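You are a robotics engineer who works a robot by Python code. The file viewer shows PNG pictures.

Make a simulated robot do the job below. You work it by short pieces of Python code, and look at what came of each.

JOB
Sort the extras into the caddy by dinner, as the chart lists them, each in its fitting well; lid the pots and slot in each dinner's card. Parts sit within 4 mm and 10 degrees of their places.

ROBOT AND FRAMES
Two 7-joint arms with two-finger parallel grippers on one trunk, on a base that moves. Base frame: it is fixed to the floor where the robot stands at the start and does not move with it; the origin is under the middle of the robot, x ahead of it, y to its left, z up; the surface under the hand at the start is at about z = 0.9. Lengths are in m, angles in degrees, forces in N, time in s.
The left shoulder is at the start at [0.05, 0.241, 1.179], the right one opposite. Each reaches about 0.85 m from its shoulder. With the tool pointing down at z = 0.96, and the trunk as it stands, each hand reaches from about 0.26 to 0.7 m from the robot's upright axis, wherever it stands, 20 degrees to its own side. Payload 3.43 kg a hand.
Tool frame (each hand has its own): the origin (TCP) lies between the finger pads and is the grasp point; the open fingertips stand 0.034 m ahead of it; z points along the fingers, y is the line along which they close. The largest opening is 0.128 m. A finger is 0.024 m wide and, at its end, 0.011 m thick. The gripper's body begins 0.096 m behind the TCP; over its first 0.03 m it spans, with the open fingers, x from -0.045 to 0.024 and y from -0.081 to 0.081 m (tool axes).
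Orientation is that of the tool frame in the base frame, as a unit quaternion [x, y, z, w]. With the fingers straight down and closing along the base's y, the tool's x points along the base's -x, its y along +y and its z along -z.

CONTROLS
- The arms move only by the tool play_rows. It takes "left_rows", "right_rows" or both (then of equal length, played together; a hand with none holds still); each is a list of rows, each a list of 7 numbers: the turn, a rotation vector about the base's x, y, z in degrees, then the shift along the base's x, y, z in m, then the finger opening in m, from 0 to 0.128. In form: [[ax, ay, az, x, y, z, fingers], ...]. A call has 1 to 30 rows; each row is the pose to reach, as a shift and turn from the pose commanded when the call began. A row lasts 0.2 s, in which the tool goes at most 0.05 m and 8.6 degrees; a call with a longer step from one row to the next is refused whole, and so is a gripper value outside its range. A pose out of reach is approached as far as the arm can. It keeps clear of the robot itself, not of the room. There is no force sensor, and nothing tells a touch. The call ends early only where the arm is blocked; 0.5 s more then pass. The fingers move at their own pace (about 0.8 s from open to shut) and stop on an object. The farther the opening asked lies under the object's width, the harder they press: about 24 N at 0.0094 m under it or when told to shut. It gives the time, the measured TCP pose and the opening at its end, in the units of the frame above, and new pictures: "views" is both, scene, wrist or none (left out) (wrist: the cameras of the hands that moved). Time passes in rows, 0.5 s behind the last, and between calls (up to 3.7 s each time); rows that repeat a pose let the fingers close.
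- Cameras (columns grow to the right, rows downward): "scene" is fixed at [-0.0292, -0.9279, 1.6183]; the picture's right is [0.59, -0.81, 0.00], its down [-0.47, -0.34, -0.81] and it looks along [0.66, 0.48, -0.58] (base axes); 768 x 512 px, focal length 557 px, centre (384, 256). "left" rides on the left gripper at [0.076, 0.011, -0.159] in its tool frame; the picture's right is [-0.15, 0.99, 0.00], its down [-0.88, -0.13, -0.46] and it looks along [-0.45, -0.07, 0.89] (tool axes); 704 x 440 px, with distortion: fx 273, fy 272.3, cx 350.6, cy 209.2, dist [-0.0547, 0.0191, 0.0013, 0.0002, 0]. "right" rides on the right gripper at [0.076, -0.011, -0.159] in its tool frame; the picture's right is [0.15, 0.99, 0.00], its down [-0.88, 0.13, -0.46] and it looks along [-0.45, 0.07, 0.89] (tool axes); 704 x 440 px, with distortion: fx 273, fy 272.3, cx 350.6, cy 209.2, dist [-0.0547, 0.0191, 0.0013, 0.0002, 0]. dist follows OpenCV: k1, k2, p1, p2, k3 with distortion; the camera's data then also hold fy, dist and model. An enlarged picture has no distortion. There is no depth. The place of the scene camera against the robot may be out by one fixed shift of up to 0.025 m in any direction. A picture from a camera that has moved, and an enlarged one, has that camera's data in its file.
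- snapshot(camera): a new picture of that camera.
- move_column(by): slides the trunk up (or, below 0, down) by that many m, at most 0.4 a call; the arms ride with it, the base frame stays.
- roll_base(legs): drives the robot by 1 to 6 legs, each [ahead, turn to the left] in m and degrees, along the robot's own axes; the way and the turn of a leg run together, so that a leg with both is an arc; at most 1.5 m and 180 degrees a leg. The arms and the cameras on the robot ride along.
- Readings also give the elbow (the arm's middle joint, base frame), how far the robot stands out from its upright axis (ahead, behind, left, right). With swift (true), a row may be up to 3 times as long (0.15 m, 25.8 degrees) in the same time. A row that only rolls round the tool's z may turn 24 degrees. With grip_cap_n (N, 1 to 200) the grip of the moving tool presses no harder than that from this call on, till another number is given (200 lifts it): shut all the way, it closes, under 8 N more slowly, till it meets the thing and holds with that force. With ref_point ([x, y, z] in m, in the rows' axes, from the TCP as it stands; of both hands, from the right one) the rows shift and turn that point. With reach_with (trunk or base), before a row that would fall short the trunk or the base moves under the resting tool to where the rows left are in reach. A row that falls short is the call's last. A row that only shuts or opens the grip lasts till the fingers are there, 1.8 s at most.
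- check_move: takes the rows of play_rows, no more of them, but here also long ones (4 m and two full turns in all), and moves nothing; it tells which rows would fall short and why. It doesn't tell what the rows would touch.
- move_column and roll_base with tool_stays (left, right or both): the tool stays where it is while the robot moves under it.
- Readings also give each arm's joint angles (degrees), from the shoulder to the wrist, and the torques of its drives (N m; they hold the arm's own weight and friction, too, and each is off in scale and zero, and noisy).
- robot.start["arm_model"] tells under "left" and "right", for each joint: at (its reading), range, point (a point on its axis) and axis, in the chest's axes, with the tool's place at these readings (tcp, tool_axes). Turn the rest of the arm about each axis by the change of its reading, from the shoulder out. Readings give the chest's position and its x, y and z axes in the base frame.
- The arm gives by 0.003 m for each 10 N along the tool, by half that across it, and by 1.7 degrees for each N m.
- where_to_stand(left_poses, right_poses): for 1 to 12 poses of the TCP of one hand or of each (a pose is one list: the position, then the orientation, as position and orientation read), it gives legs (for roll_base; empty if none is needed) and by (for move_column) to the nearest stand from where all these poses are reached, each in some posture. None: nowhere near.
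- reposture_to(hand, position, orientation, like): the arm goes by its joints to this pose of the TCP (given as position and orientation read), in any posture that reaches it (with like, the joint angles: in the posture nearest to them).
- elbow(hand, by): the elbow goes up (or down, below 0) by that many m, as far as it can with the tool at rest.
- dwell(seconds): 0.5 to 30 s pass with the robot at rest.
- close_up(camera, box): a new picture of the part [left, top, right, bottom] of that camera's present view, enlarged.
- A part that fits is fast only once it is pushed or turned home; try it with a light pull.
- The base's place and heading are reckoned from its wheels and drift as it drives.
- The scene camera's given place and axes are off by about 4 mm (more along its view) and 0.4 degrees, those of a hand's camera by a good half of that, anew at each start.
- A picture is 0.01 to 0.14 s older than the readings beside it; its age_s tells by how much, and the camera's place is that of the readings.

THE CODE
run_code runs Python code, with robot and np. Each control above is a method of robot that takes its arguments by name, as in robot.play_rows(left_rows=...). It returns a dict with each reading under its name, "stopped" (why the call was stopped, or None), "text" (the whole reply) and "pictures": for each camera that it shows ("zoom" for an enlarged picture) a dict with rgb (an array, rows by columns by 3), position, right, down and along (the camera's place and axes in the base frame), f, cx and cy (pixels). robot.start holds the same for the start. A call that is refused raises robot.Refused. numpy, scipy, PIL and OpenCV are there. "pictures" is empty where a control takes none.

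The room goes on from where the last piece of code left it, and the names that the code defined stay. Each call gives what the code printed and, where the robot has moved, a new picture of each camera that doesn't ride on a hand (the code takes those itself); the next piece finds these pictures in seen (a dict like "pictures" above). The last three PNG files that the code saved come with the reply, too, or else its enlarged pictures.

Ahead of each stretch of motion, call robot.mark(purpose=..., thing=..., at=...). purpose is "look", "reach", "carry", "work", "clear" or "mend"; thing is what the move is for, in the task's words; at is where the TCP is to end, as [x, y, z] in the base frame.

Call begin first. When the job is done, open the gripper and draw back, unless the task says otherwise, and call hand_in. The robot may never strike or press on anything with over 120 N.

Request:
begin()

```text
The code runs in /workdir/runs/start0.
clock: 0.0
left_position: [0.4294, 0.095, 1.1288]
left_orientation: [-0.001, 1.0, 0.0, -0.001]
left_width: 0.1279
left_joint angles: [109.0, 26.1, -80.6, 93.2, 108.8, -106.2, 71.3]
left_joint torques: [14.4, -0.33, 6.74, -1.21, 0.2, 0.05, -0.25]
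left_elbow: [0.3187, 0.3608, 1.2733]
right_position: [0.3887, -0.3264, 1.2078]
right_orientation: [0.0, 1.0, -0.001, 0.001]
right_width: 0.128
right_joint angles: [-13.0, 135.7, 32.5, 95.8, -44.3, 96.0, -152.9]
right_joint torques: [8.3, 5.72, 4.12, -3.13, -0.13, -0.02, 0.06]
right_elbow: [0.1193, -0.4498, 1.3965]
trunk travel left (down, up): [-0.35, 0.051]
robot x, y, heading: [0.0004, 0.0014, -0.1]
stands out: [0.475, 0.28, 0.423, 0.524]
chest position: [0.0015, 0.0013, 1.1794]
chest axes: [[1.0, 0.0, 0.0], [0.0, 1.0, 0.0], [0.0, 0.0, 1.0]]
at 0 s; pictures: scene
```

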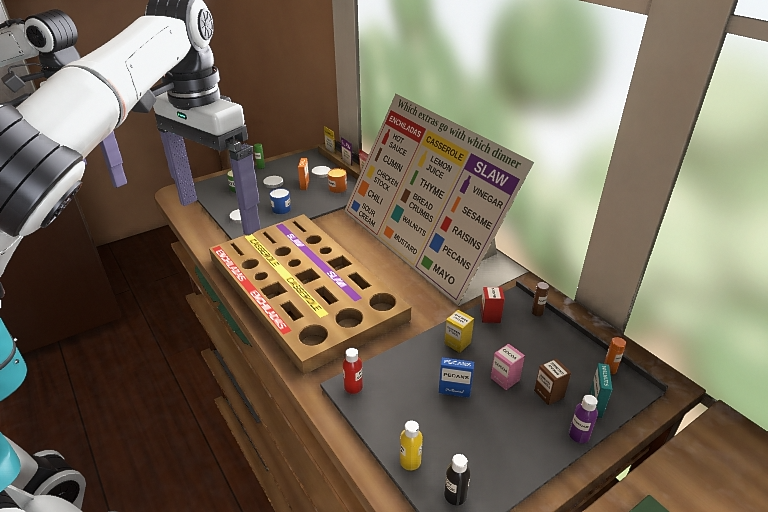

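```python
from PIL import Image
import json
print(robot.start.keys())
print(robot.start['text'] if 'text' in robot.start else '')
print(robot.start['arm_model'])
def save(p,name):
    Image.fromarray(p['rgb']).save(name)
r=robot.close_up(camera='scene',box=[330,80,550,310]); save(r['pictures']['zoom'],'a.png'); print(r['text'])
r=robot.snapshot(camera='left'); save(r['pictures']['left'],'b.png'); L0=r['pictures']['left']; print({k:v for k,v in L0.items() if k!='rgb'})
r=robot.snapshot(camera='right'); save(r['pictures']['right'],'c.png'); R0=r['pictures']['right']; print({k:v for k,v in R0.items() if k!='rgb'})
```

```text
dict_keys(['stopped', 'text', 'clock', 'left_position', 'left_orientation', 'left_width', 'left_joint angles', 'left_joint torques', 'left_elbow', 'right_position', 'right_orientation', 'right_width', 'right_joint angles', 'right_joint torques', 'right_elbow', 'trunk travel left (down, up)', 'robot x, y, heading', 'stands out', 'chest position', 'chest axes', 'pictures', 'arm_model'])
clock: 0.0
left_position: [0.4294, 0.095, 1.1288]
left_orientation: [-0.001, 1.0, 0.0, -0.001]
left_width: 0.1279
left_joint angles: [109.0, 26.1, -80.6, 93.2, 108.8, -106.2, 71.3]
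left_joint torques: [14.4, -0.33, 6.74, -1.21, 0.2, 0.05, -0.25]
left_elbow: [0.3187, 0.3608, 1.2733]
right_position: [0.3887, -0.3264, 1.2078]
right_orientation: [0.0, 1.0, -0.001, 0.001]
right_width: 0.128
right_joint angles: [-13.0, 135.7, 32.5, 95.8, -44.3, 96.0, -152.9]
right_joint torques: [8.3, 5.72, 4.12, -3.13, -0.13, -0.02, 0.06]
right_elbow: [0.1193, -0.4498, 1.3965]
trunk travel left (down, up): [-0.35, 0.051]
robot x, y, heading: [0.0004, 0.0014, -0.1]
stands out: [0.475, 0.28, 0.423, 0.524]
chest position: [0.0015, 0.0013, 1.1794]
chest axes: [[1.0, 0.0, 0.0], [0.0, 1.0, 0.0], [0.0, 0.0, 1.0]]
{'left': {'at': [108.99, 26.13, -80.55, 93.23, 108.76, -106.2, 71.35], 'range': [[-66.0, 170.0], [-23.0, 147.0], [-147.0, 147.0], [2.0, 144.0], [-164.0, 164.0], [-115.0, 115.0], [-172.0, 172.0]], 'point': [[0.05, 0.1768, 0.0], [0.05, 0.2412, 0.0], [0.129, 0.2821, 0.0272], [0.3203, 0.3599, 0.0965], [0.3673, 0.2805, 0.1295], [0.4304, 0.095, 0.1865], [0.4304, 0.095, 0.1315]], 'axis': [[0.0, -1.0, 0.0], [-0.3254, 0.0, 0.9456], [-0.849, -0.4404, -0.2921], [0.3893, -0.1473, -0.9093], [-0.309, 0.909, -0.2796], [-0.9468, -0.3217, 0.0004], [0.0002, 0.0007, 1.0]], 'slides': [False, False, False, False, False, False, False], 'tcp': [0.4303, 0.0949, -0.0495], 'tool_axes': [[-1.0, -0.002, 0.0002], [-0.002, 1.0, -0.0007], [-0.0002, -0.0007, -1.0]]}, 'right': {'at': [-12.99, 135.65, 32.52, 95.83, -44.32, 96.01, -152.87], 'range': [[-66.0, 170.0], [-23.0, 147.0], [-147.0, 147.0], [2.0, 144.0], [-164.0, 164.0], [-115.0, 115.0], [-172.0, 172.0]], 'point': [[0.05, -0.1767, 0.0], [0.05, -0.2411, 0.0], [0.065, -0.3062, 0.0648], [0.118, -0.4502, 0.2195], [0.208, -0.4198, 0.2438], [0.3885, -0.3272, 0.2652], [0.3885, -0.3272, 0.2102]], 'axis': [[0.0, -1.0, 0.0], [-0.9744, 0.0, 0.2248], [0.1608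, -0.699, 0.6968], [-0.3913, 0.603, 0.6952], [0.8851, 0.4535, 0.1049], [-0.456, 0.89, 0.0005], [0.0, 0.0006, -1.0]], 'slides': [False, False, False, False, False, False, False], 'tcp': [0.3885, -0.3271, 0.0292], 'tool_axes': [[-1.0, 0.0, 0.0], [0.0, 1.0, 0.0006], [0.0, 0.0006, -1.0]]}}
2.23 times; it has an f, cx and cy of its own
{'position': array([0.3547, 0.1057, 1.2878]), 'right': array([ 1.439e-01,  9.896e-01, -8.000e-04]), 'down': array([ 0.8808, -0.1276,  0.456 ]), 'along': array([ 0.4512, -0.0663, -0.89  ]), 'f': 273.0, 'cx': 350.6, 'cy': 209.2, 'fy': 272.3, 'dist': array([-0.0547,  0.0191,  0.0013,  0.0002,  0.    ]), 'model': 'radial', 'age_s': 0.139}
{'position': array([ 0.3117, -0.3386,  1.3673]), 'right': array([-1.485e-01,  9.889e-01,  5.000e-04]), 'down': array([0.8802, 0.132 , 0.4559]), 'along': array([ 0.4508,  0.0681, -0.89  ]), 'f': 273.0, 'cx': 350.6, 'cy': 209.2, 'fy': 272.3, 'dist': array([-0.0547,  0.0191,  0.0013,  0.0002,  0.    ]), 'model': 'radial', 'age_s': 0.136}
at 0 s; pictures: a.png, b.png, c.png
```

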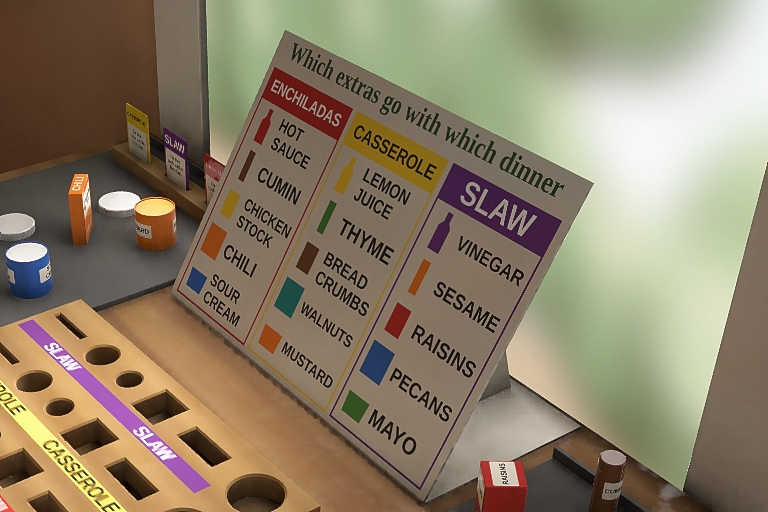

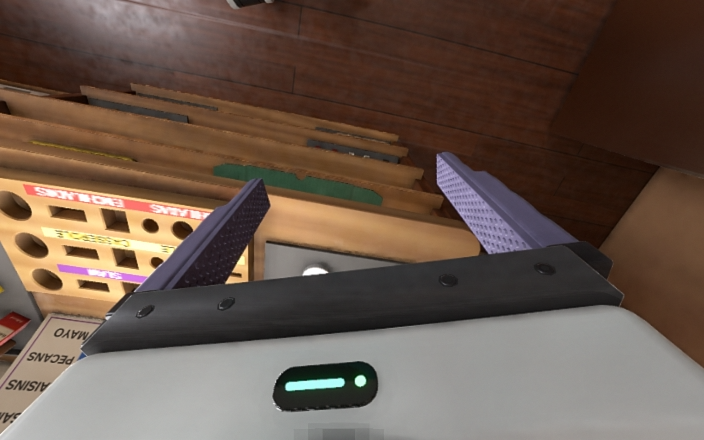

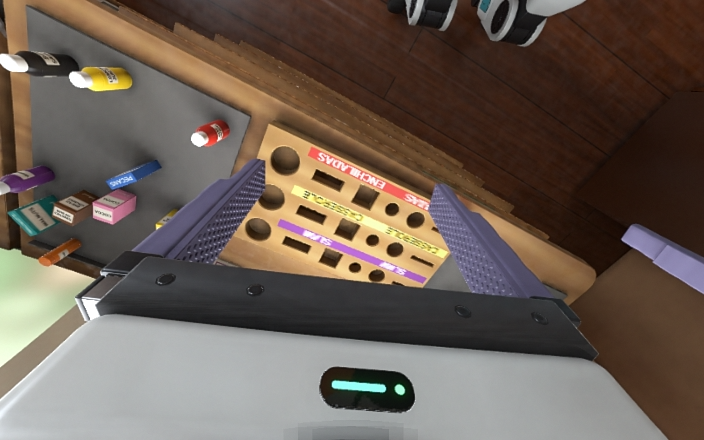

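```python
S0=robot.start['pictures']['scene']
print({k:v for k,v in S0.items() if k!='rgb'})
Z={}
def zoom(cam,box,name):
    r=robot.close_up(camera=cam,box=box); p=r['pictures']['zoom']; save(p,name); Z[name]=p
    print(name,{k:v for k,v in p.items() if k!='rgb'}, p['rgb'].shape)
    return p
zoom('scene',[190,115,385,245],'s_left.png')
zoom('scene',[195,210,430,380],'s_caddy.png')
zoom('scene',[320,270,680,510],'s_right.png')
```

```text
{'position': array([-0.0292, -0.9279,  1.6183]), 'right': array([ 0.5897, -0.8076,  0.    ]), 'down': array([-0.4701, -0.3433, -0.8131]), 'along': array([ 0.6567,  0.4795, -0.5821]), 'f': 556.9, 'cx': 384.0, 'cy': 256.0, 'age_s': 0.124}
s_left.png {'position': array([-0.0292, -0.9279,  1.6183]), 'right': array([ 0.5897, -0.8076,  0.    ]), 'down': array([-0.4701, -0.3433, -0.8131]), 'along': array([ 0.6567,  0.4795, -0.5821]), 'f': 2193.2, 'cx': 764.1, 'cy': 555.3, 'age_s': 0.124} (512, 768, 3)
s_caddy.png {'position': array([-0.0292, -0.9279,  1.6183]), 'right': array([ 0.5897, -0.8076,  0.    ]), 'down': array([-0.4701, -0.3433, -0.8131]), 'along': array([ 0.6567,  0.4795, -0.5821]), 'f': 1677.2, 'cx': 599.3, 'cy': 138.5, 'age_s': 0.124} (512, 768, 3)
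s_right.png {'position': array([-0.0292, -0.9279,  1.6183]), 'right': array([ 0.5897, -0.8076,  0.    ]), 'down': array([-0.4701, -0.3433, -0.8131]), 'along': array([ 0.6567,  0.4795, -0.5821]), 'f': 1188.0, 'cx': 136.5, 'cy': -29.9, 'age_s': 0.124} (512, 768, 3)
at 0 s; pictures: s_left.png, s_caddy.png, s_right.png
```

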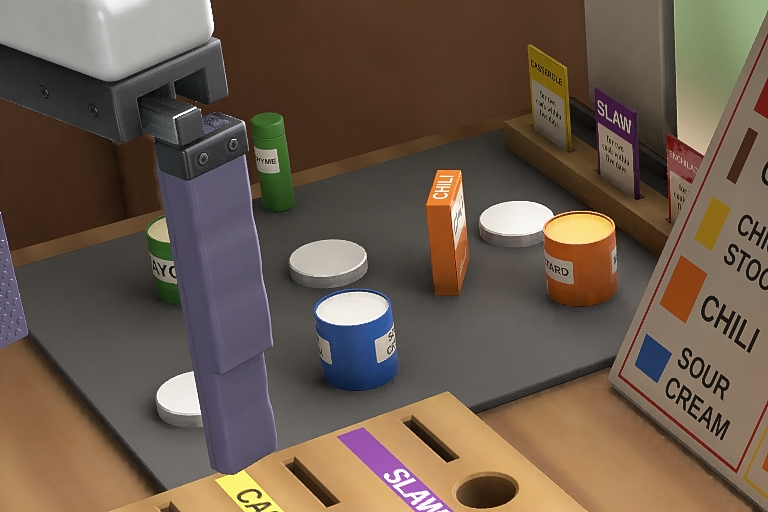

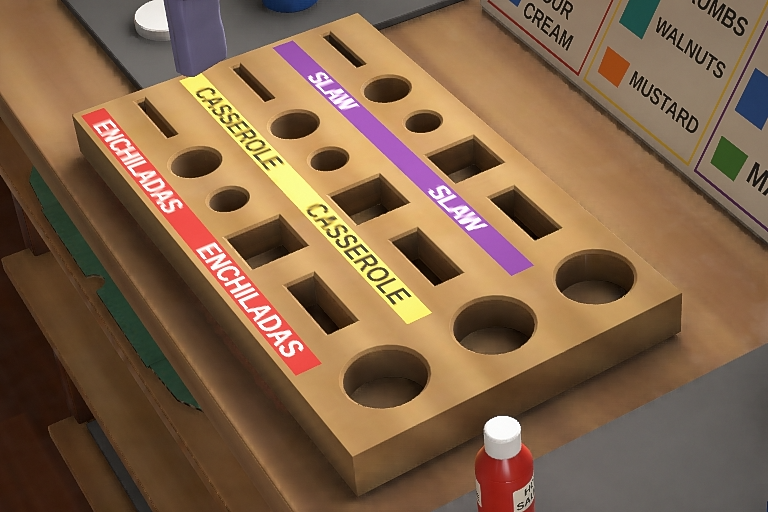

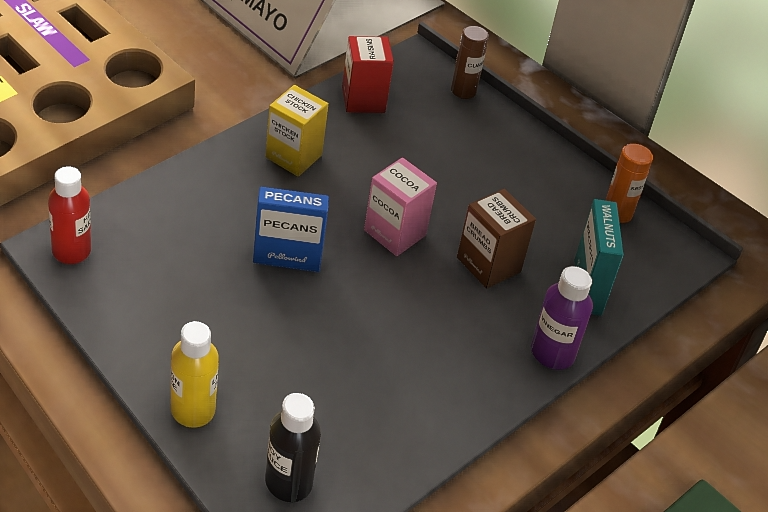

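```python
import cv2
def ray(p,u,v):
    u=np.asarray(u,float);v=np.asarray(v,float)
    if 'dist' in p and p.get('dist') is not None and np.any(np.asarray(p['dist'])!=0):
        K=np.array([[p['f'],0,p['cx']],[0,p.get('fy',p['f']),p['cy']],[0,0,1]])
        q=cv2.undistortPoints(np.array([[[u,v]]],float),K,np.asarray(p['dist'],float))[0,0]
        x,y=q
    else:
        x=(u-p['cx'])/p['f']; y=(v-p['cy'])/p.get('fy',p['f'])
    d=np.asarray(p['right'])*x+np.asarray(p['down'])*y+np.asarray(p['along'])
    return np.asarray(p['position'],float),d/np.linalg.norm(d)
def bp(p,u,v,z):
    o,d=ray(p,u,v); return o+d*(z-o[2])/d[2]
def proj(p,X):
    X=np.atleast_2d(np.asarray(X,float))-np.asarray(p['position'])
    Rm=np.array([p['right'],p['down'],p['along']])
    c=X@Rm.T
    x=c[:,0]/c[:,2];y=c[:,1]/c[:,2]
    if 'dist' in p and p.get('dist') is not None:
        k1,k2,p1,p2,k3=p['dist']; r2=x*x+y*y; k=1+k1*r2+k2*r2*r2+k3*r2**3
        x,y=x*k+2*p1*x*y+p2*(r2+2*x*x), y*k+p1*(r2+2*y*y)+2*p2*x*y
    return np.stack([p['cx']+p['f']*x,p['cy']+p.get('fy',p['f'])*y],1)
def tri(obs):
    A=np.zeros((3,3));b=np.zeros(3)
    rs=[ray(*o) for o in obs]
    for o,d in rs:
        M=np.eye(3)-np.outer(d,d);A+=M;b+=M@o
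    X=np.linalg.solve(A,b)
    return X,[round(float(np.linalg.norm(np.cross(X-o,d))),4) for o,d in rs]
zoom('right',[230,110,470,300],'r_caddy.png')
zoom('right',[0,0,270,280],'r_right.png')
zoom('left',[0,150,280,330],'l_caddy.png')
```

```text
r_caddy.png {'position': array([ 0.3117, -0.3386,  1.3673]), 'right': array([-1.485e-01,  9.889e-01,  5.000e-04]), 'down': array([0.8802, 0.132 , 0.4559]), 'along': array([ 0.4508,  0.0681, -0.89  ]), 'f': 622.7, 'cx': 353.4, 'cy': 231.0, 'age_s': 0.136} (442, 704, 3)
r_right.png {'position': array([ 0.3117, -0.3386,  1.3673]), 'right': array([-1.485e-01,  9.889e-01,  5.000e-04]), 'down': array([0.8802, 0.132 , 0.4559]), 'along': array([ 0.4508,  0.0681, -0.89  ]), 'f': 412.6, 'cx': 582.7, 'cy': 331.3, 'age_s': 0.136} (442, 704, 3)
l_caddy.png {'position': array([0.3547, 0.1057, 1.2878]), 'right': array([ 1.439e-01,  9.896e-01, -8.000e-04]), 'down': array([ 0.8808, -0.1276,  0.456 ]), 'along': array([ 0.4512, -0.0663, -0.89  ]), 'f': 644.3, 'cx': 865.3, 'cy': 146.9, 'age_s': 0.139} (442, 704, 3)
at 0 s; pictures: r_caddy.png, r_right.png, l_caddy.png
```

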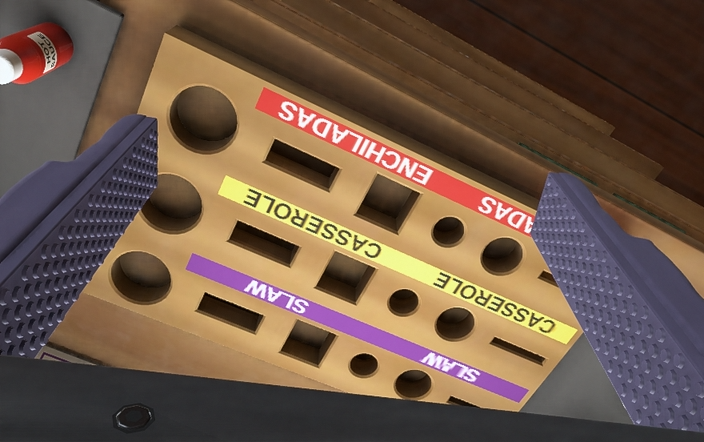

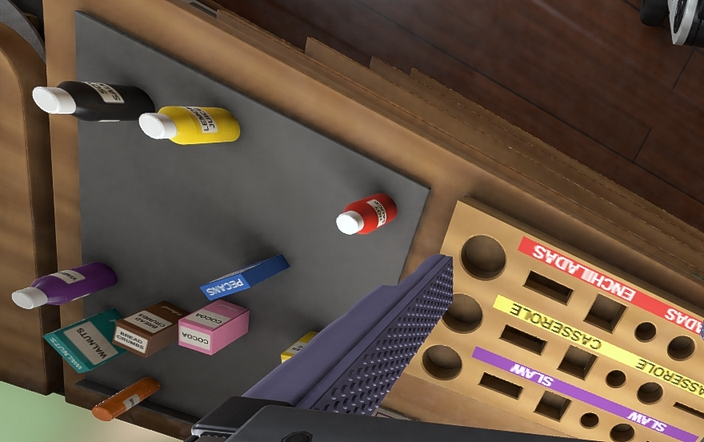

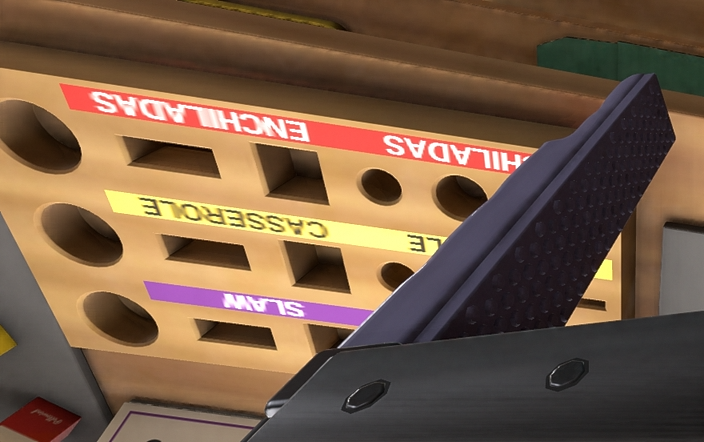

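```python
sc,rc,lc=Z['s_caddy.png'],Z['r_caddy.png'],Z['l_caddy.png']
pts={'ench_strip_R_near':[(sc,297.5,375),(rc,264,87.5),(lc,60.5,84)],
'ench_strip_R_far':[(sc,321,363),(rc,255.5,110),(lc,68,109)],
'cass_R_near':[(sc,409.5,323),(rc,226.5,176),(lc,105,190)],
'cass_R_far':[(sc,431.5,312),(rc,218,195.5),(lc,112,212)],
'slaw_R_near':[(sc,512,275.5),(rc,192.5,252.5),(lc,144,281)],
'slaw_R_far':[(sc,533,265.5),(rc,185.5,269.5),(lc,151,298)],
'cass_L_near':[(sc,179,80),(rc,577,330.5)],
'slaw_L_near':[(sc,273,48),(rc,529,391)],
}
for k,o in pts.items():
    print(k,np.round(tri(o)[0],4),tri(o)[1], 'hands only', np.round(tri(o[1:])[0],4) if len(o)>2 else '', tri(o[1:])[1] if len(o)>2 else '')
```

```text
ench_strip_R_near [ 0.4279 -0.3778  0.9459] [0.0086, 0.0054, 0.0078] hands only [ 0.4269 -0.3838  0.9341] [0.0019, 0.0019]
ench_strip_R_far [ 0.4429 -0.3825  0.9472] [0.008, 0.0048, 0.0078] hands only [ 0.4424 -0.3881  0.9363] [0.0027, 0.0027]
cass_R_near [ 0.4971 -0.4005  0.9461] [0.0098, 0.0047, 0.0081] hands only [ 0.4967 -0.4058  0.9353] [0.0021, 0.0021]
cass_R_far [ 0.5122 -0.4055  0.9472] [0.0091, 0.0044, 0.0081] hands only [ 0.5124 -0.411   0.9366] [0.0025, 0.0025]
slaw_R_near [ 0.5661 -0.4231  0.946 ] [0.0104, 0.0052, 0.0078] hands only [ 0.5668 -0.4288  0.935 ] [0.0015, 0.0015]
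slaw_R_far [ 0.581  -0.428   0.9463] [0.0103, 0.0046, 0.0084] hands only [ 0.5819 -0.4337  0.9356] [0.0024, 0.0024]
cass_L_near [ 0.5713 -0.1286  0.98  ] [0.0041, 0.0041] hands only  
slaw_L_near [ 0.6437 -0.1439  0.9723] [0.0059, 0.0059] hands only
at 0 s; pictures: none, as the robot has not moved
```

```python
from scipy.optimize import least_squares
keys=[k for k in pts if len(pts[k])==3]
def shifted(p,dp):
    q=dict(p); q['position']=np.asarray(p['position'])+dp; return q
def res(x):
    out=[]
    for i,k in enumerate(pts):
        X=x[4+2*i:6+2*i]; X=[X[0],X[1],x[3]]
        for (p,u,v) in pts[k]:
            pp=shifted(p,x[:3]) if p is sc else p
            out+=list((proj(pp,X)[0]-[u,v])/p['f']*500)
    return out
x0=np.r_[0,0,0,0.935,np.concatenate([tri(pts[k])[0][:2] for k in pts])]
s=least_squares(res,x0); print(s.x.round(4), np.round(s.fun,1))
dS=s.x[:3]
def ortho(p,z,xr,yr,res=0.001):
    xs=np.arange(xr[1],xr[0],-res); ys=np.arange(yr[1],yr[0],-res)
    XX,YY=np.meshgrid(xs,ys,indexing='ij')
    P=np.stack([XX.ravel(),YY.ravel(),np.full(XX.size,z)],1)
    uv=proj(p,P).astype(np.float32).reshape(XX.shape+(2,))
    return cv2.remap(p['rgb'],uv[...,0],uv[...,1],cv2.INTER_CUBIC)
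def grid(img,xr,yr,res,step=0.05):
    img=img.copy()
    for x in np.arange(np.ceil(xr[0]/step)*step,xr[1],step):
        r=int(round((xr[1]-x)/res)); cv2.line(img,(0,r),(img.shape[1],r),(0,255,255),1); cv2.putText(img,'%.2f'%x,(2,r-2),0,0.4,(0,255,255),1)
    for y in np.arange(np.ceil(yr[0]/step)*step,yr[1],step):
        c=int(round((yr[1]-y)/res)); cv2.line(img,(c,0),(c,img.shape[0]),(0,255,255),1); cv2.putText(img,'%.2f'%y,(c+2,12),0,0.4,(0,255,255),1)
    return img
xr=(0.2,1.0);yr=(-0.95,0.35)
im=grid(ortho(shifted(S0,dS),0.9,xr,yr,0.001),xr,yr,0.001,0.1)
Image.fromarray(im).save('o.png')
```

```text
[-0.0042 -0.0046 -0.0204  0.9355  0.4266 -0.3831  0.442  -0.3888  0.4965
 -0.4057  0.5124 -0.4117  0.5665 -0.4284  0.5817 -0.4335  0.5958 -0.1036
  0.6663 -0.1258] [-0.7 -0.2  1.  -2.1 -0.6  2.6  0.2  0.1 -0.1 -3.8  1.1  2.7 -0.7  0.1
  0.3 -2.3  0.1  2.4  0.3  0.2 -0.1 -3.3  1.   2.3 -0.1  0.1  0.6 -1.5
 -0.2  1.7  0.2  0.1  0.5 -2.6  0.2  2.4  0.6 -0.   0.2 -0.2  0.3 -0.3
  0.1 -0.2]
at 0 s; pictures: o.png
```

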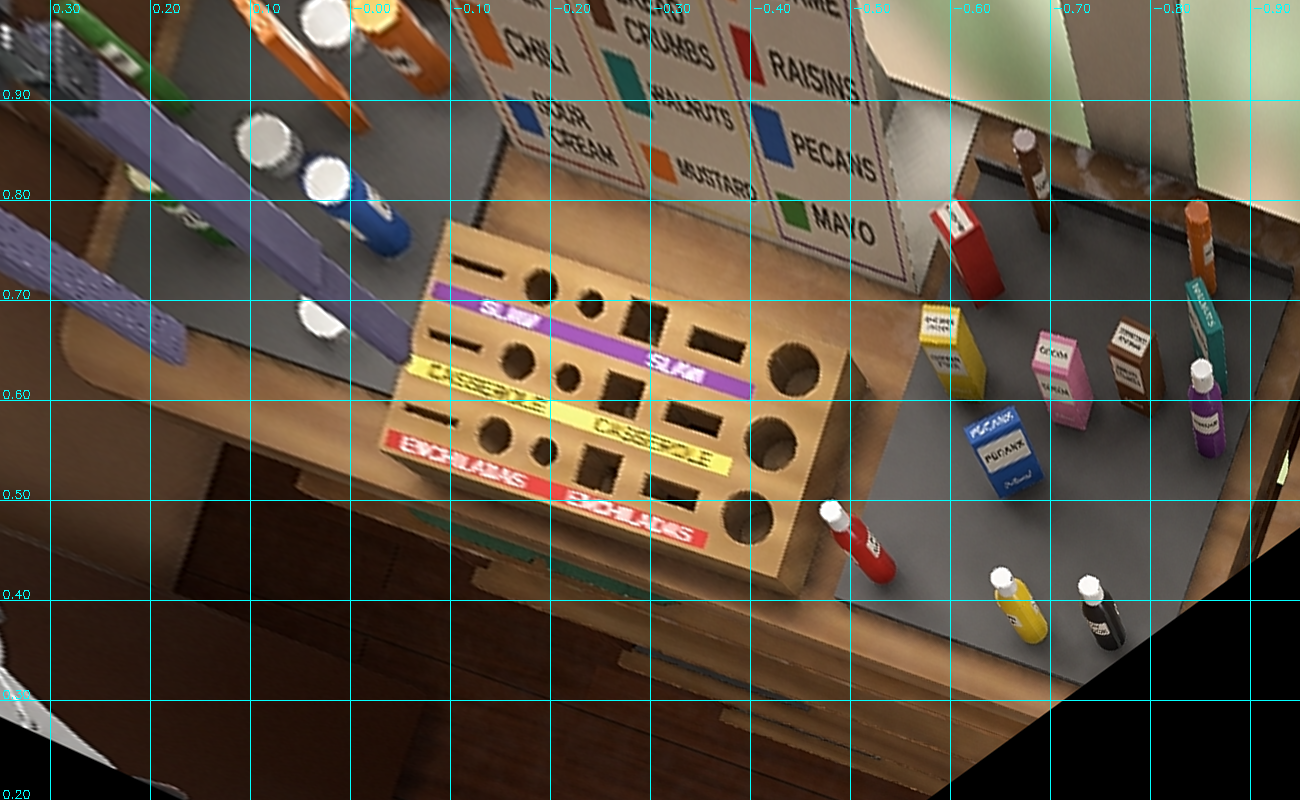

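```python
zoom('right',[340,0,640,150],'r_base.png')
zoom('scene',[0,230,420,512],'s_base.png')
zoom('left',[0,0,480,300],'l_base.png')
```

```text
r_base.png {'position': array([ 0.3117, -0.3386,  1.3673]), 'right': array([-1.485e-01,  9.889e-01,  5.000e-04]), 'down': array([0.8802, 0.132 , 0.4559]), 'along': array([ 0.4508,  0.0681, -0.89  ]), 'f': 615.3, 'cx': 24.6, 'cy': 534.2, 'age_s': 0.136} (442, 704, 3)
s_base.png {'position': array([-0.0292, -0.9279,  1.6183]), 'right': array([ 0.5897, -0.8076,  0.    ]), 'down': array([-0.4701, -0.3433, -0.8131]), 'along': array([ 0.6567,  0.4795, -0.5821]), 'f': 1011.1, 'cx': 697.2, 'cy': 47.2, 'age_s': 0.124} (512, 768, 3)
l_base.png {'position': array([0.3547, 0.1057, 1.2878]), 'right': array([ 1.439e-01,  9.896e-01, -8.000e-04]), 'down': array([ 0.8808, -0.1276,  0.456 ]), 'along': array([ 0.4512, -0.0663, -0.89  ]), 'f': 385.7, 'cx': 514.5, 'cy': 308.4, 'age_s': 0.139} (442, 704, 3)
at 0 s; pictures: r_base.png, s_base.png, l_base.png
```

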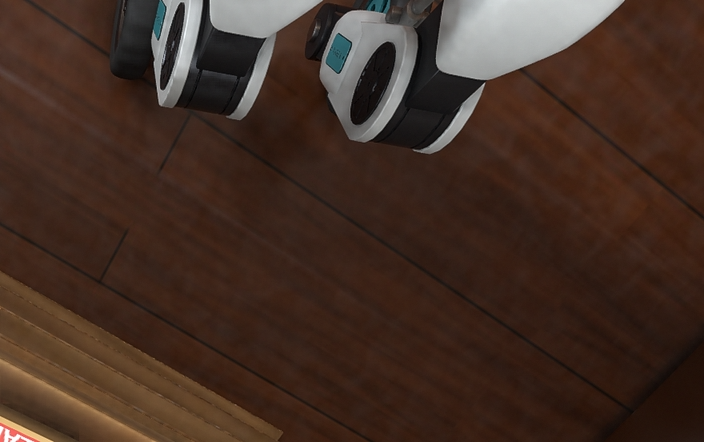

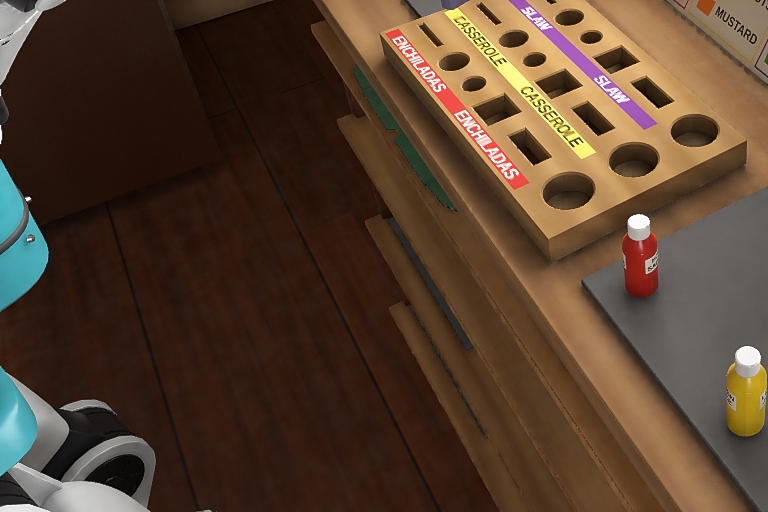

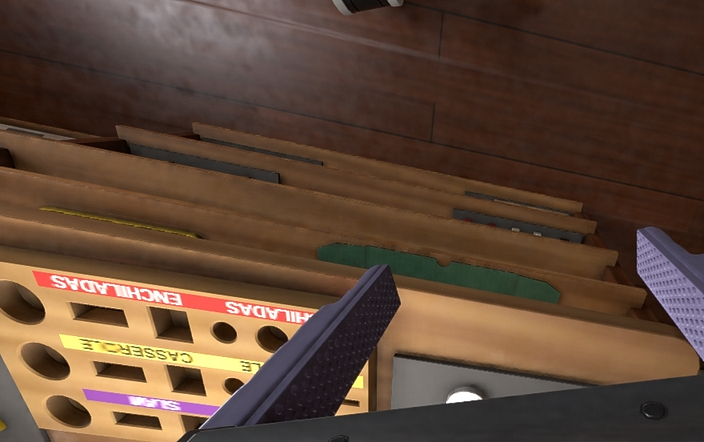

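```python
rb,sb,lb=Z['r_base.png'],shifted(Z['s_base.png'],dS),Z['l_base.png']
th=np.radians(-18.0); n=np.array([np.cos(th),np.sin(th),0]); t=np.array([-np.sin(th),np.cos(th),0])
def uvz(X): X=np.asarray(X); return np.round([X@n,X@t,X[2]],4)
print('left knee',tri([(rb,428,153),(lb,397,6)]), tri([(rb,357,142),(lb,340,14)]), tri([(rb,357,142),(sb,152,460)]))
for z in (0.3,0.4,0.5): print(z,bp(rb,357,142,z),bp(rb,428,153,z),bp(rb,165,107,z),bp(rb,238,119,z))
# shelves left corners
for a,b in [((312,25),(646,291)),((337,120),(617,251)),((365,220),(597,221)),((390,307),(583,203))]:
    X,e=tri([(sb,*a),(lb,*b)]); print(X.round(3),e,uvz(X))
Ss=shifted(S0,dS)
for u,v in [(160,200),(157,190),(300,410),(350,490),(230,305)]:
    print('edge',uvz(bp(Ss,u,v,0.9)))
for u,v in [(0,214),(300,285),(690,340)]:
    print('edgeL',uvz(bp(lb,u,v,0.9)))
# brown cabinet on left floor corners
for u,v in [(213,165),(50,222)]:
    print('cab',bp(sb,u,v,0.0),uvz(bp(sb,u,v,0.0)))
```

```text
left knee (array([ 0.22228867, -0.00851015,  0.75379847]), [0.0109, 0.0109]) (array([ 0.22264688, -0.07255603,  0.75763767]), [0.0093, 0.0093]) (array([0.15741245, 0.08414764, 0.40079124]), [0.0021, 0.0021])
0.3 [0.13946559 0.12996827 0.3       ] [0.13698485 0.23930391 0.3       ] [ 0.1398904  -0.15980335  0.3       ] [ 0.13820334 -0.05160118  0.3       ]
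0.4 [0.15560298 0.08606607 0.4       ] [0.15335468 0.18515757 0.4       ] [ 0.15598799 -0.17655559  0.4       ] [ 0.154459   -0.07849136  0.4       ]
0.5 [0.17174038 0.04216386 0.5       ] [0.1697245  0.13101122 0.5       ] [ 0.17208558 -0.19330783  0.5       ] [ 0.17071466 -0.10538153  0.5       ]
[0.634 0.271 0.743] [0.0029, 0.0029] [0.5187 0.4536 0.7427]
[0.63  0.268 0.561] [0.0037, 0.0037] [0.5164 0.4501 0.5615]
[0.632 0.272 0.333] [0.0057, 0.0057] [0.5169 0.4536 0.333 ]
[0.636 0.273 0.101] [0.0054, 0.0054] [0.5205 0.4561 0.1014]
edge [0.514  0.4168 0.9   ]
edge [0.5243 0.473  0.9   ]
edge [ 0.4811 -0.3637  0.9   ]
edge [ 0.4706 -0.5221  0.9   ]
edge [ 0.4937 -0.0649  0.9   ]
edgeL [ 0.4831 -0.2842  0.9   ]
edgeL [0.512  0.0068 0.9   ]
edgeL [0.5068 0.4544 0.9   ]
cab [0.72095068 1.01816963 0.        ] [0.371  1.1911 0.    ]
cab [0.40430522 1.1395217  0.        ] [0.0324 1.2087 0.    ]
at 0 s; pictures: none, as the robot has not moved
```

```python
def mosaic(cam,box,k=5.0):
    W,H=(768,512) if cam=='scene' else (704,440)
    tw,th_=W/k,H/k
    l,tp,r_,b=box
    nx=int(np.ceil((r_-l)/(tw*0.9))); ny=int(np.ceil((b-tp)/(th_*0.9)))
    tiles=[]
    for j in range(ny):
        for i in range(nx):
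            x0=l+(0 if nx==1 else i*(r_-l-tw)/(nx-1)); y0=tp+(0 if ny==1 else j*(b-tp-th_)/(ny-1))
            x0=min(max(x0,0),W-tw); y0=min(max(y0,0),H-th_)
            tiles.append(robot.close_up(camera=cam,box=[int(x0),int(y0),int(x0+tw),int(y0+th_)])['pictures']['zoom'])
    f=float(np.median([q['f'] for q in tiles]))
    xmin=min((-q['cx'])/q['f'] for q in tiles); xmax=max((q['rgb'].shape[1]-q['cx'])/q['f'] for q in tiles)
    ymin=min((-q['cy'])/q['f'] for q in tiles); ymax=max((q['rgb'].shape[0]-q['cy'])/q['f'] for q in tiles)
    cx,cy=-xmin*f,-ymin*f; w,h=int((xmax-xmin)*f),int((ymax-ymin)*f)
    acc=np.zeros((h,w,3),np.float32); wt=np.zeros((h,w),np.float32)
    for q in tiles:
        s_=f/q['f']; M=np.array([[s_,0,cx-s_*q['cx']],[0,s_,cy-s_*q['cy']]])
        hh,ww=q['rgb'].shape[:2]
        m=np.minimum.outer(np.minimum(np.arange(hh),hh-1-np.arange(hh)),np.minimum(np.arange(ww),ww-1-np.arange(ww))).astype(np.float32)**2
        mw=cv2.warpAffine(m,M,(w,h)); acc+=cv2.warpAffine(q['rgb'].astype(np.float32),M,(w,h),flags=cv2.INTER_CUBIC,borderMode=cv2.BORDER_REPLICATE)*mw[...,None]; wt+=mw
    out={kk:tiles[0][kk] for kk in ('position','right','down','along')}
    out.update(rgb=np.clip(acc/np.maximum(wt,1e-6)[...,None],0,255).astype(np.uint8),f=f,cx=cx,cy=cy)
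    return out
import time; t0=time.time()
SM=mosaic('scene',[150,110,700,512],5.0); print(SM['rgb'].shape,SM['f'],SM['cx'],SM['cy'],time.time()-t0)
SMs=shifted(SM,dS)
def ortho_f(p,z,org,ang,ur,vr,res):
    a=np.radians(ang); e1=np.array([np.cos(a),np.sin(a)]); e2=np.array([-np.sin(a),np.cos(a)])
    us=np.arange(ur[1],ur[0],-res); vs=np.arange(vr[1],vr[0],-res)
    U,V=np.meshgrid(us,vs,indexing='ij')
    XY=np.asarray(org)[:2]+U[...,None]*e1+V[...,None]*e2
    P=np.concatenate([XY.reshape(-1,2),np.full((U.size,1),z)],1)
    uv=proj(p,P).astype(np.float32).reshape(U.shape+(2,))
    return cv2.remap(p['rgb'],uv[...,0],uv[...,1],cv2.INTER_CUBIC)
ur=(0.50,0.77);vr=(-0.33,0.15)
im=grid(ortho_f(SMs,0.9355,(0,0),-18,ur,vr,0.0004),ur,vr,0.0004,0.05); Image.fromarray(im).save('o.png')
def crop(p,box,name,s_=1):
    l,tp,r_,b=box; im=p['rgb'][tp:b,l:r_]
    if s_!=1: im=cv2.resize(im,None,fx=s_,fy=s_,interpolation=cv2.INTER_CUBIC)
    Image.fromarray(im).save(name)
crop(SM,(200,0,1200,680),'a.png')
```

```text
(1998, 2736, 3) 2768.2 1166.9 725.7946481594103 20.127758502960205
at 0 s; pictures: o.png, a.png
```

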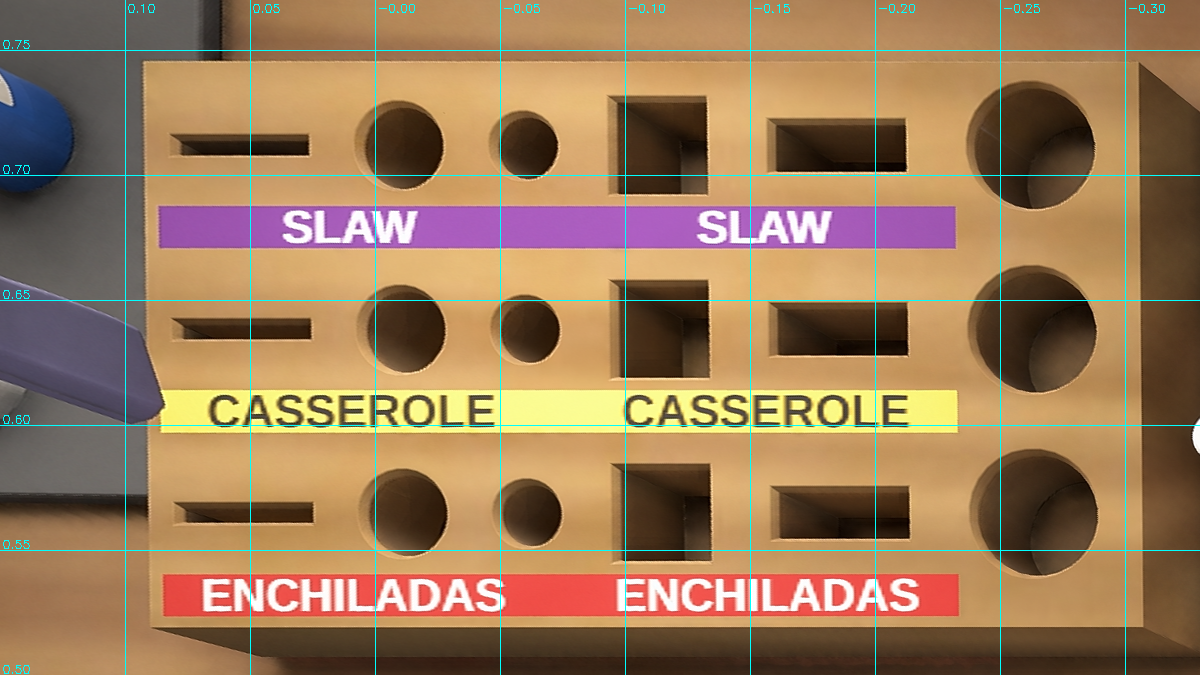

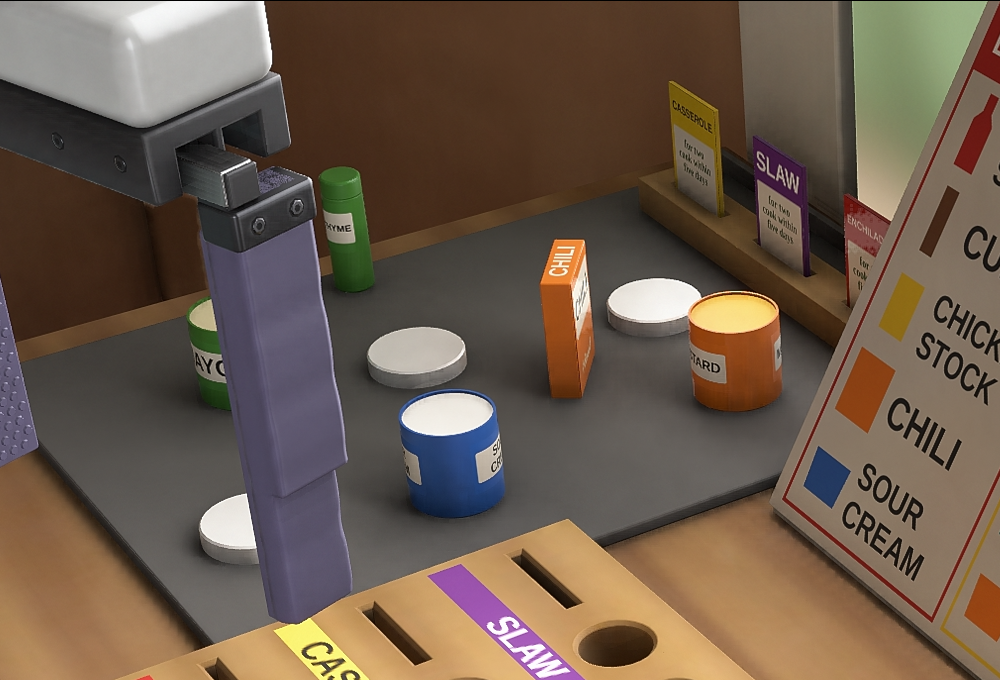

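```python
crop(SM,(700,700,1400,1350),'a.png',1.5)
crop(SM,(1400,820,2500,1700),'b.png')
crop(SM,(900,1150,1700,1998),'c.png')
```

```text
at 0 s; pictures: a.png, b.png, c.png
```

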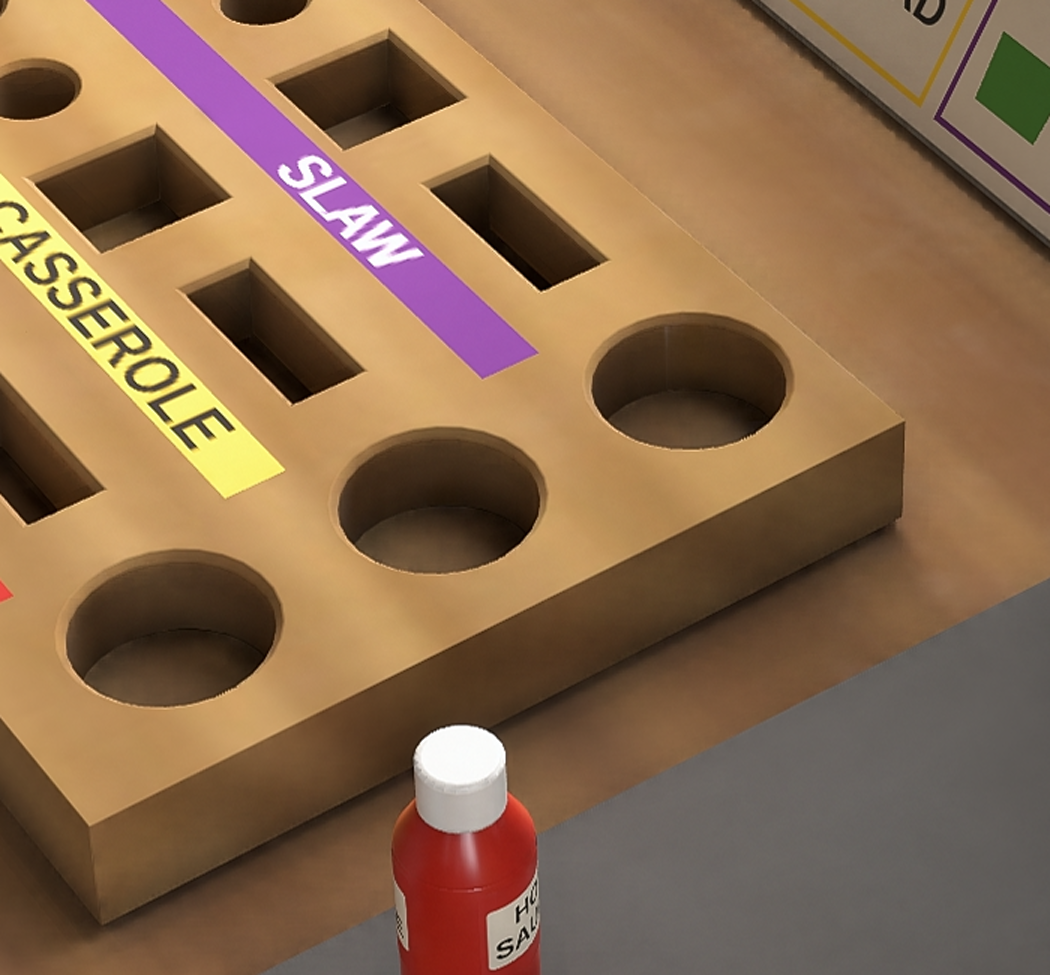

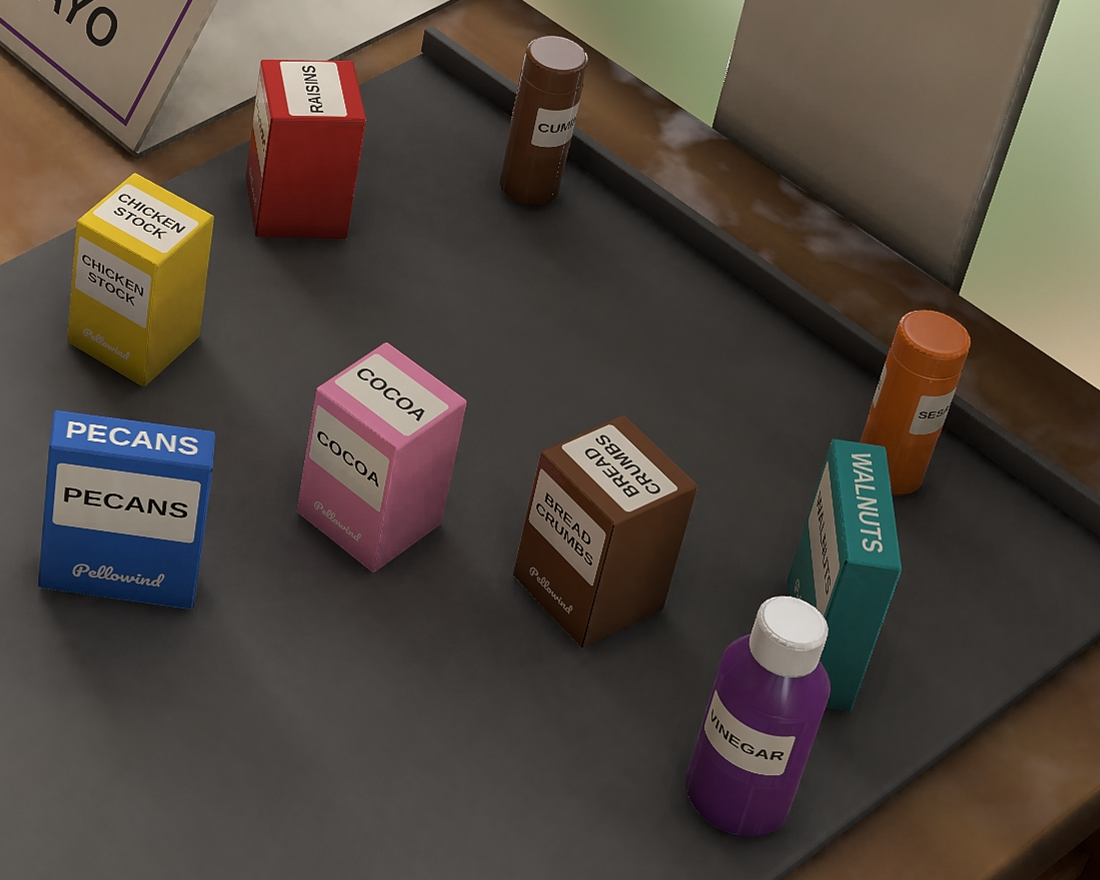

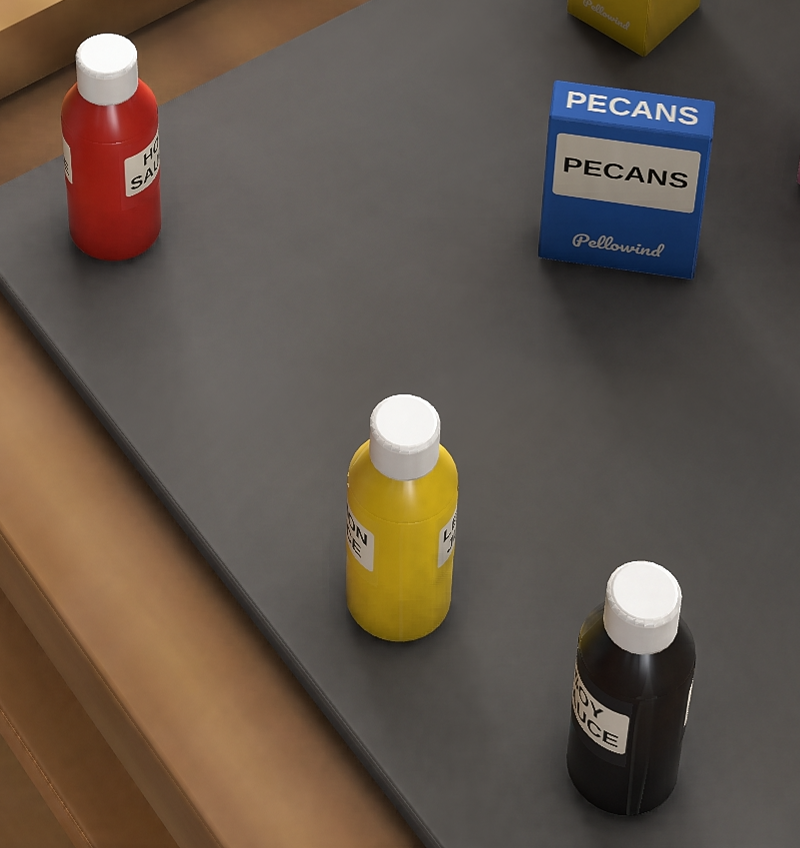

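```python
def vert_drop(p,top,bot,ztop):
    X=bp(p,*top,ztop); zs=np.linspace(ztop-0.15,ztop,1501); P=np.c_[np.tile(X[:2],(len(zs),1)),zs]
    d=np.linalg.norm(proj(p,P)-bot,axis=1); return X.round(4),round(zs[d.argmin()],4),round(d.min(),1)
A=lambda u,v:(700+u/1.5,700+v/1.5)
print(vert_drop(SMs,A(91,824),A(102,923),0.9355), vert_drop(SMs,A(904,421),A(901,518),0.9355))
print('sq well depth',vert_drop(SMs,A(157,125),A(162,206),0.9355))
# pot well floor
Xc=bp(SMs,*A(440,500),0.9355); print(Xc)
for z in (0.905,0.91,0.915): print(z,np.linalg.norm((bp(SMs,*A(452,507),z)-Xc)[:2]))
B=lambda u,v:(1400+u,820+v)
def fitbox(p,top,bot,z0):
    # top: 4 corners in order; bot: dict idx->pixel
    sg=np.array([[1,1],[1,-1],[-1,-1],[-1,1]])*0.5
    def corners(x,z):
        c,s_=np.cos(x[2]),np.sin(x[2]); Rm=np.array([[c,-s_],[s_,c]])
        return np.c_[(sg*x[3:5])@Rm.T+x[:2],np.full(4,z)]
    def r(x):
        o=list((proj(p,corners(x,z0+x[5]))-np.array(top)).ravel())
        cb=proj(p,corners(x,z0))
        for i,q in bot.items(): o+=list(cb[i]-q)
        return o
    T=np.array([bp(p,*q,z0+0.06) for q in top]); e=T[0]-T[3]
    s=least_squares(r,[*T.mean(0)[:2],np.arctan2(e[1],e[0]),np.linalg.norm(e),np.linalg.norm(T[0]-T[1]),0.06])
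    x=s.x.copy(); x[2]=np.degrees(x[2]); return x.round(4),np.abs(s.fun).max().round(1)
z0=0.904
BX={'raisins':([B(262,59),B(355,60),B(365,120),B(270,119)],{2:B(347,238),3:B(256,236)}),
'chicken':([B(135,173),B(214,217),B(158,266),B(77,220)],{1:B(201,337),2:B(145,385),3:B(69,341)}),
'cocoa':([B(387,342),B(467,401),B(397,450),B(316,390)],{1:B(442,524),2:B(373,572),3:B(298,511)}),
'bread':([B(624,415),B(697,486),B(614,522),B(541,451)],{1:B(664,608),2:B(584,645),3:B(514,574)}),
'pecans':([B(55,410),B(215,431),B(213,465),B(52,443)],{2:B(192,608),3:B(38,586)}),
'walnuts':([B(832,439),B(886,446),B(901,570),B(845,562)],{2:B(851,711)}),
'chili':([(754,239),(786,240),(771,284),(740,283)],{1:(795,350),2:(782,398),3:(751,397)})}
for k,(tp,bt) in BX.items(): print(k,fitbox(SMs,tp,bt,z0))
```

```text
(array([ 0.3998, -0.4526,  0.9355]), np.float64(0.9044), np.float64(0.8)) (array([ 0.6142, -0.5208,  0.9355]), np.float64(0.9039), np.float64(0.4))
sq well depth (array([ 0.5966, -0.2933,  0.9355]), np.float64(0.9082), np.float64(1.9))
[ 0.52561119 -0.44782542  0.9355    ]
0.905 0.03137127347393607
0.91 0.025833100364798755
0.915 0.02030927069184817
raisins (array([ 0.7103, -0.6344, 33.5499,  0.0341,  0.0337,  0.0564]), np.float64(1.3))
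chicken (array([ 0.6137, -0.6205, -6.1676,  0.0328,  0.0335,  0.0566]), np.float64(1.3))
cocoa (array([  0.5871,  -0.7248, -15.4198,   0.0334,   0.0332,   0.0565]), np.float64(1.1))
bread (array([  0.6004,  -0.795 , -26.4066,   0.0329,   0.033 ,   0.0563]), np.float64(1.3))
pecans (array([ 5.15200e-01, -6.71300e-01,  2.56677e+01,  1.41000e-02,
        4.92000e-02,  6.55000e-02]), np.float64(1.1))
walnuts (array([ 6.2320e-01, -8.6190e-01,  2.2885e+01,  5.0300e-02,  1.5700e-02,
        6.3900e-02]), np.float64(0.8))
chili (array([ 8.8380e-01, -7.5000e-03,  3.4704e+01,  5.1100e-02,  1.6100e-02,
        6.4600e-02]), np.float64(0.7))
at 0 s; pictures: none, as the robot has not moved
```

```python
C=lambda u,v:(900+u,1150+v)
def circ(c,r,z,N=72):
    a=np.linspace(0,2*np.pi,N,endpoint=False); return np.c_[c[0]+r*np.cos(a),c[1]+r*np.sin(a),np.full(N,z)]
def fitcyl(p,topc,botlow,r,z0):
    def rr(x):
        o=list(proj(p,[x[0],x[1],z0+x[2]])[0]-topc)
        q=proj(p,circ(x,r,z0,360)); o.append(q[:,1].max()-botlow); return o
    X=bp(p,*topc,z0+0.06); s=least_squares(rr,[X[0],X[1],0.06]); return s.x.round(4)
CY={'hot':(C(106.5,57),1150+261,0.015),'lemon':(C(405,422),1150+641,0.015),'soy':(C(644,591),1150+815,0.015),
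'vinegar':(B(793,623),820+836,0.015),'cumin':(B(557,54),820+207,0.011),'sesame':(B(935,336),820+495,0.011),
'thyme':((539,176),293,0.011),'sour':((648,413),518,0.023),'mustard':((934,312),411,0.023),'lid1':((617,350),390,0.0245),'lid2':((854,299),337,0.0245)}
for k,v in CY.items(): 
    x=fitcyl(SMs,*v,z0); print(k,x,uvz(x))
def wid(p,X,px): return px/p['f']*((np.asarray(X)-p['position'])@p['along'])
print('lid w',wid(SMs,[0.85,0.09,0.91],100),'pot',wid(SMs,[0.77,-0.03,0.94],98))
for nm,a,b,c in [('cass',(869,81),(919,111),(924,217)),('slaw',(953,135),(1006,165),(1011,277)),('ench',(1045,193),(1093,222),None)]:
    for z in (0.97,0.98,0.99):
        P1,P2=bp(SMs,*a,z),bp(SMs,*b,z); print(nm,z,uvz(P1),uvz(P2),np.linalg.norm(P1-P2).round(4))
print(vert_drop(SMs,(839,178),(841,209),0.924), vert_drop(SMs,(839,178),(841,209),0.92))
print('lid3',uvz(bp(SMs,448,521,0.913)),'mayo',uvz(bp(SMs,428,316,0.946)))
crop(SM,(780,40,1120,430),'a.png',2.5)
crop(SM,(360,150,760,590),'b.png',2.2)
```

```text
hot [ 0.4281 -0.5342  0.0764] [ 0.5722 -0.3758  0.0764]
lemon [ 0.3694 -0.6842  0.077 ] [ 0.5627 -0.5366  0.077 ]
soy [ 0.3623 -0.7618  0.077 ] [ 0.58   -0.6126  0.077 ]
vinegar [ 0.5536 -0.8614  0.0763] [ 0.7927 -0.6482  0.0763]
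cumin [ 0.7714 -0.7004  0.0643] [ 0.9501 -0.4277  0.0643]
sesame [ 0.7088 -0.8564  0.0623] [ 0.9388 -0.5955  0.0623]
thyme [0.8889 0.1613 0.0644] [0.7955 0.4281 0.0644]
sour [ 0.7602 -0.0456  0.0446] [0.7371 0.1915 0.0446]
mustard [ 0.9216 -0.0883  0.0445] [0.9038 0.2008 0.0445]
lid1 [0.8409 0.0624 0.0103] [0.7805 0.3192 0.0103]
lid2 [0.9583 0.0012 0.0102] [0.911  0.2973 0.0102]
lid w 0.05313332510557547 pot 0.04755551446647962
cass 0.97 [1.0056 0.4329 0.97  ] [1.0063 0.3792 0.97  ] 0.0537
cass 0.98 [0.9937 0.4118 0.98  ] [0.9943 0.3589 0.98  ] 0.0529
cass 0.99 [0.9818 0.3906 0.99  ] [0.9824 0.3386 0.99  ] 0.052
slaw 0.97 [1.0041 0.3398 0.97  ] [1.0061 0.2892 0.97  ] 0.0507
slaw 0.98 [0.9922 0.3201 0.98  ] [0.9942 0.2703 0.98  ] 0.0499
slaw 0.99 [0.9803 0.3004 0.99  ] [0.9822 0.2514 0.99  ] 0.0491
ench 0.97 [1.0034 0.247  0.97  ] [1.0039 0.2027 0.97  ] 0.0443
ench 0.98 [0.9915 0.2288 0.98  ] [0.992  0.1852 0.98  ] 0.0436
ench 0.99 [0.9796 0.2106 0.99  ] [0.9801 0.1677 0.99  ] 0.0429
(array([1.0544, 0.0964, 0.924 ]), np.float64(0.9045), np.float64(0.3)) (array([1.0608, 0.1026, 0.92  ]), np.float64(0.9004), np.float64(0.3))
lid3 [0.6384 0.213  0.913 ] mayo [0.6948 0.3526 0.946 ]
at 0 s; pictures: a.png, b.png
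```

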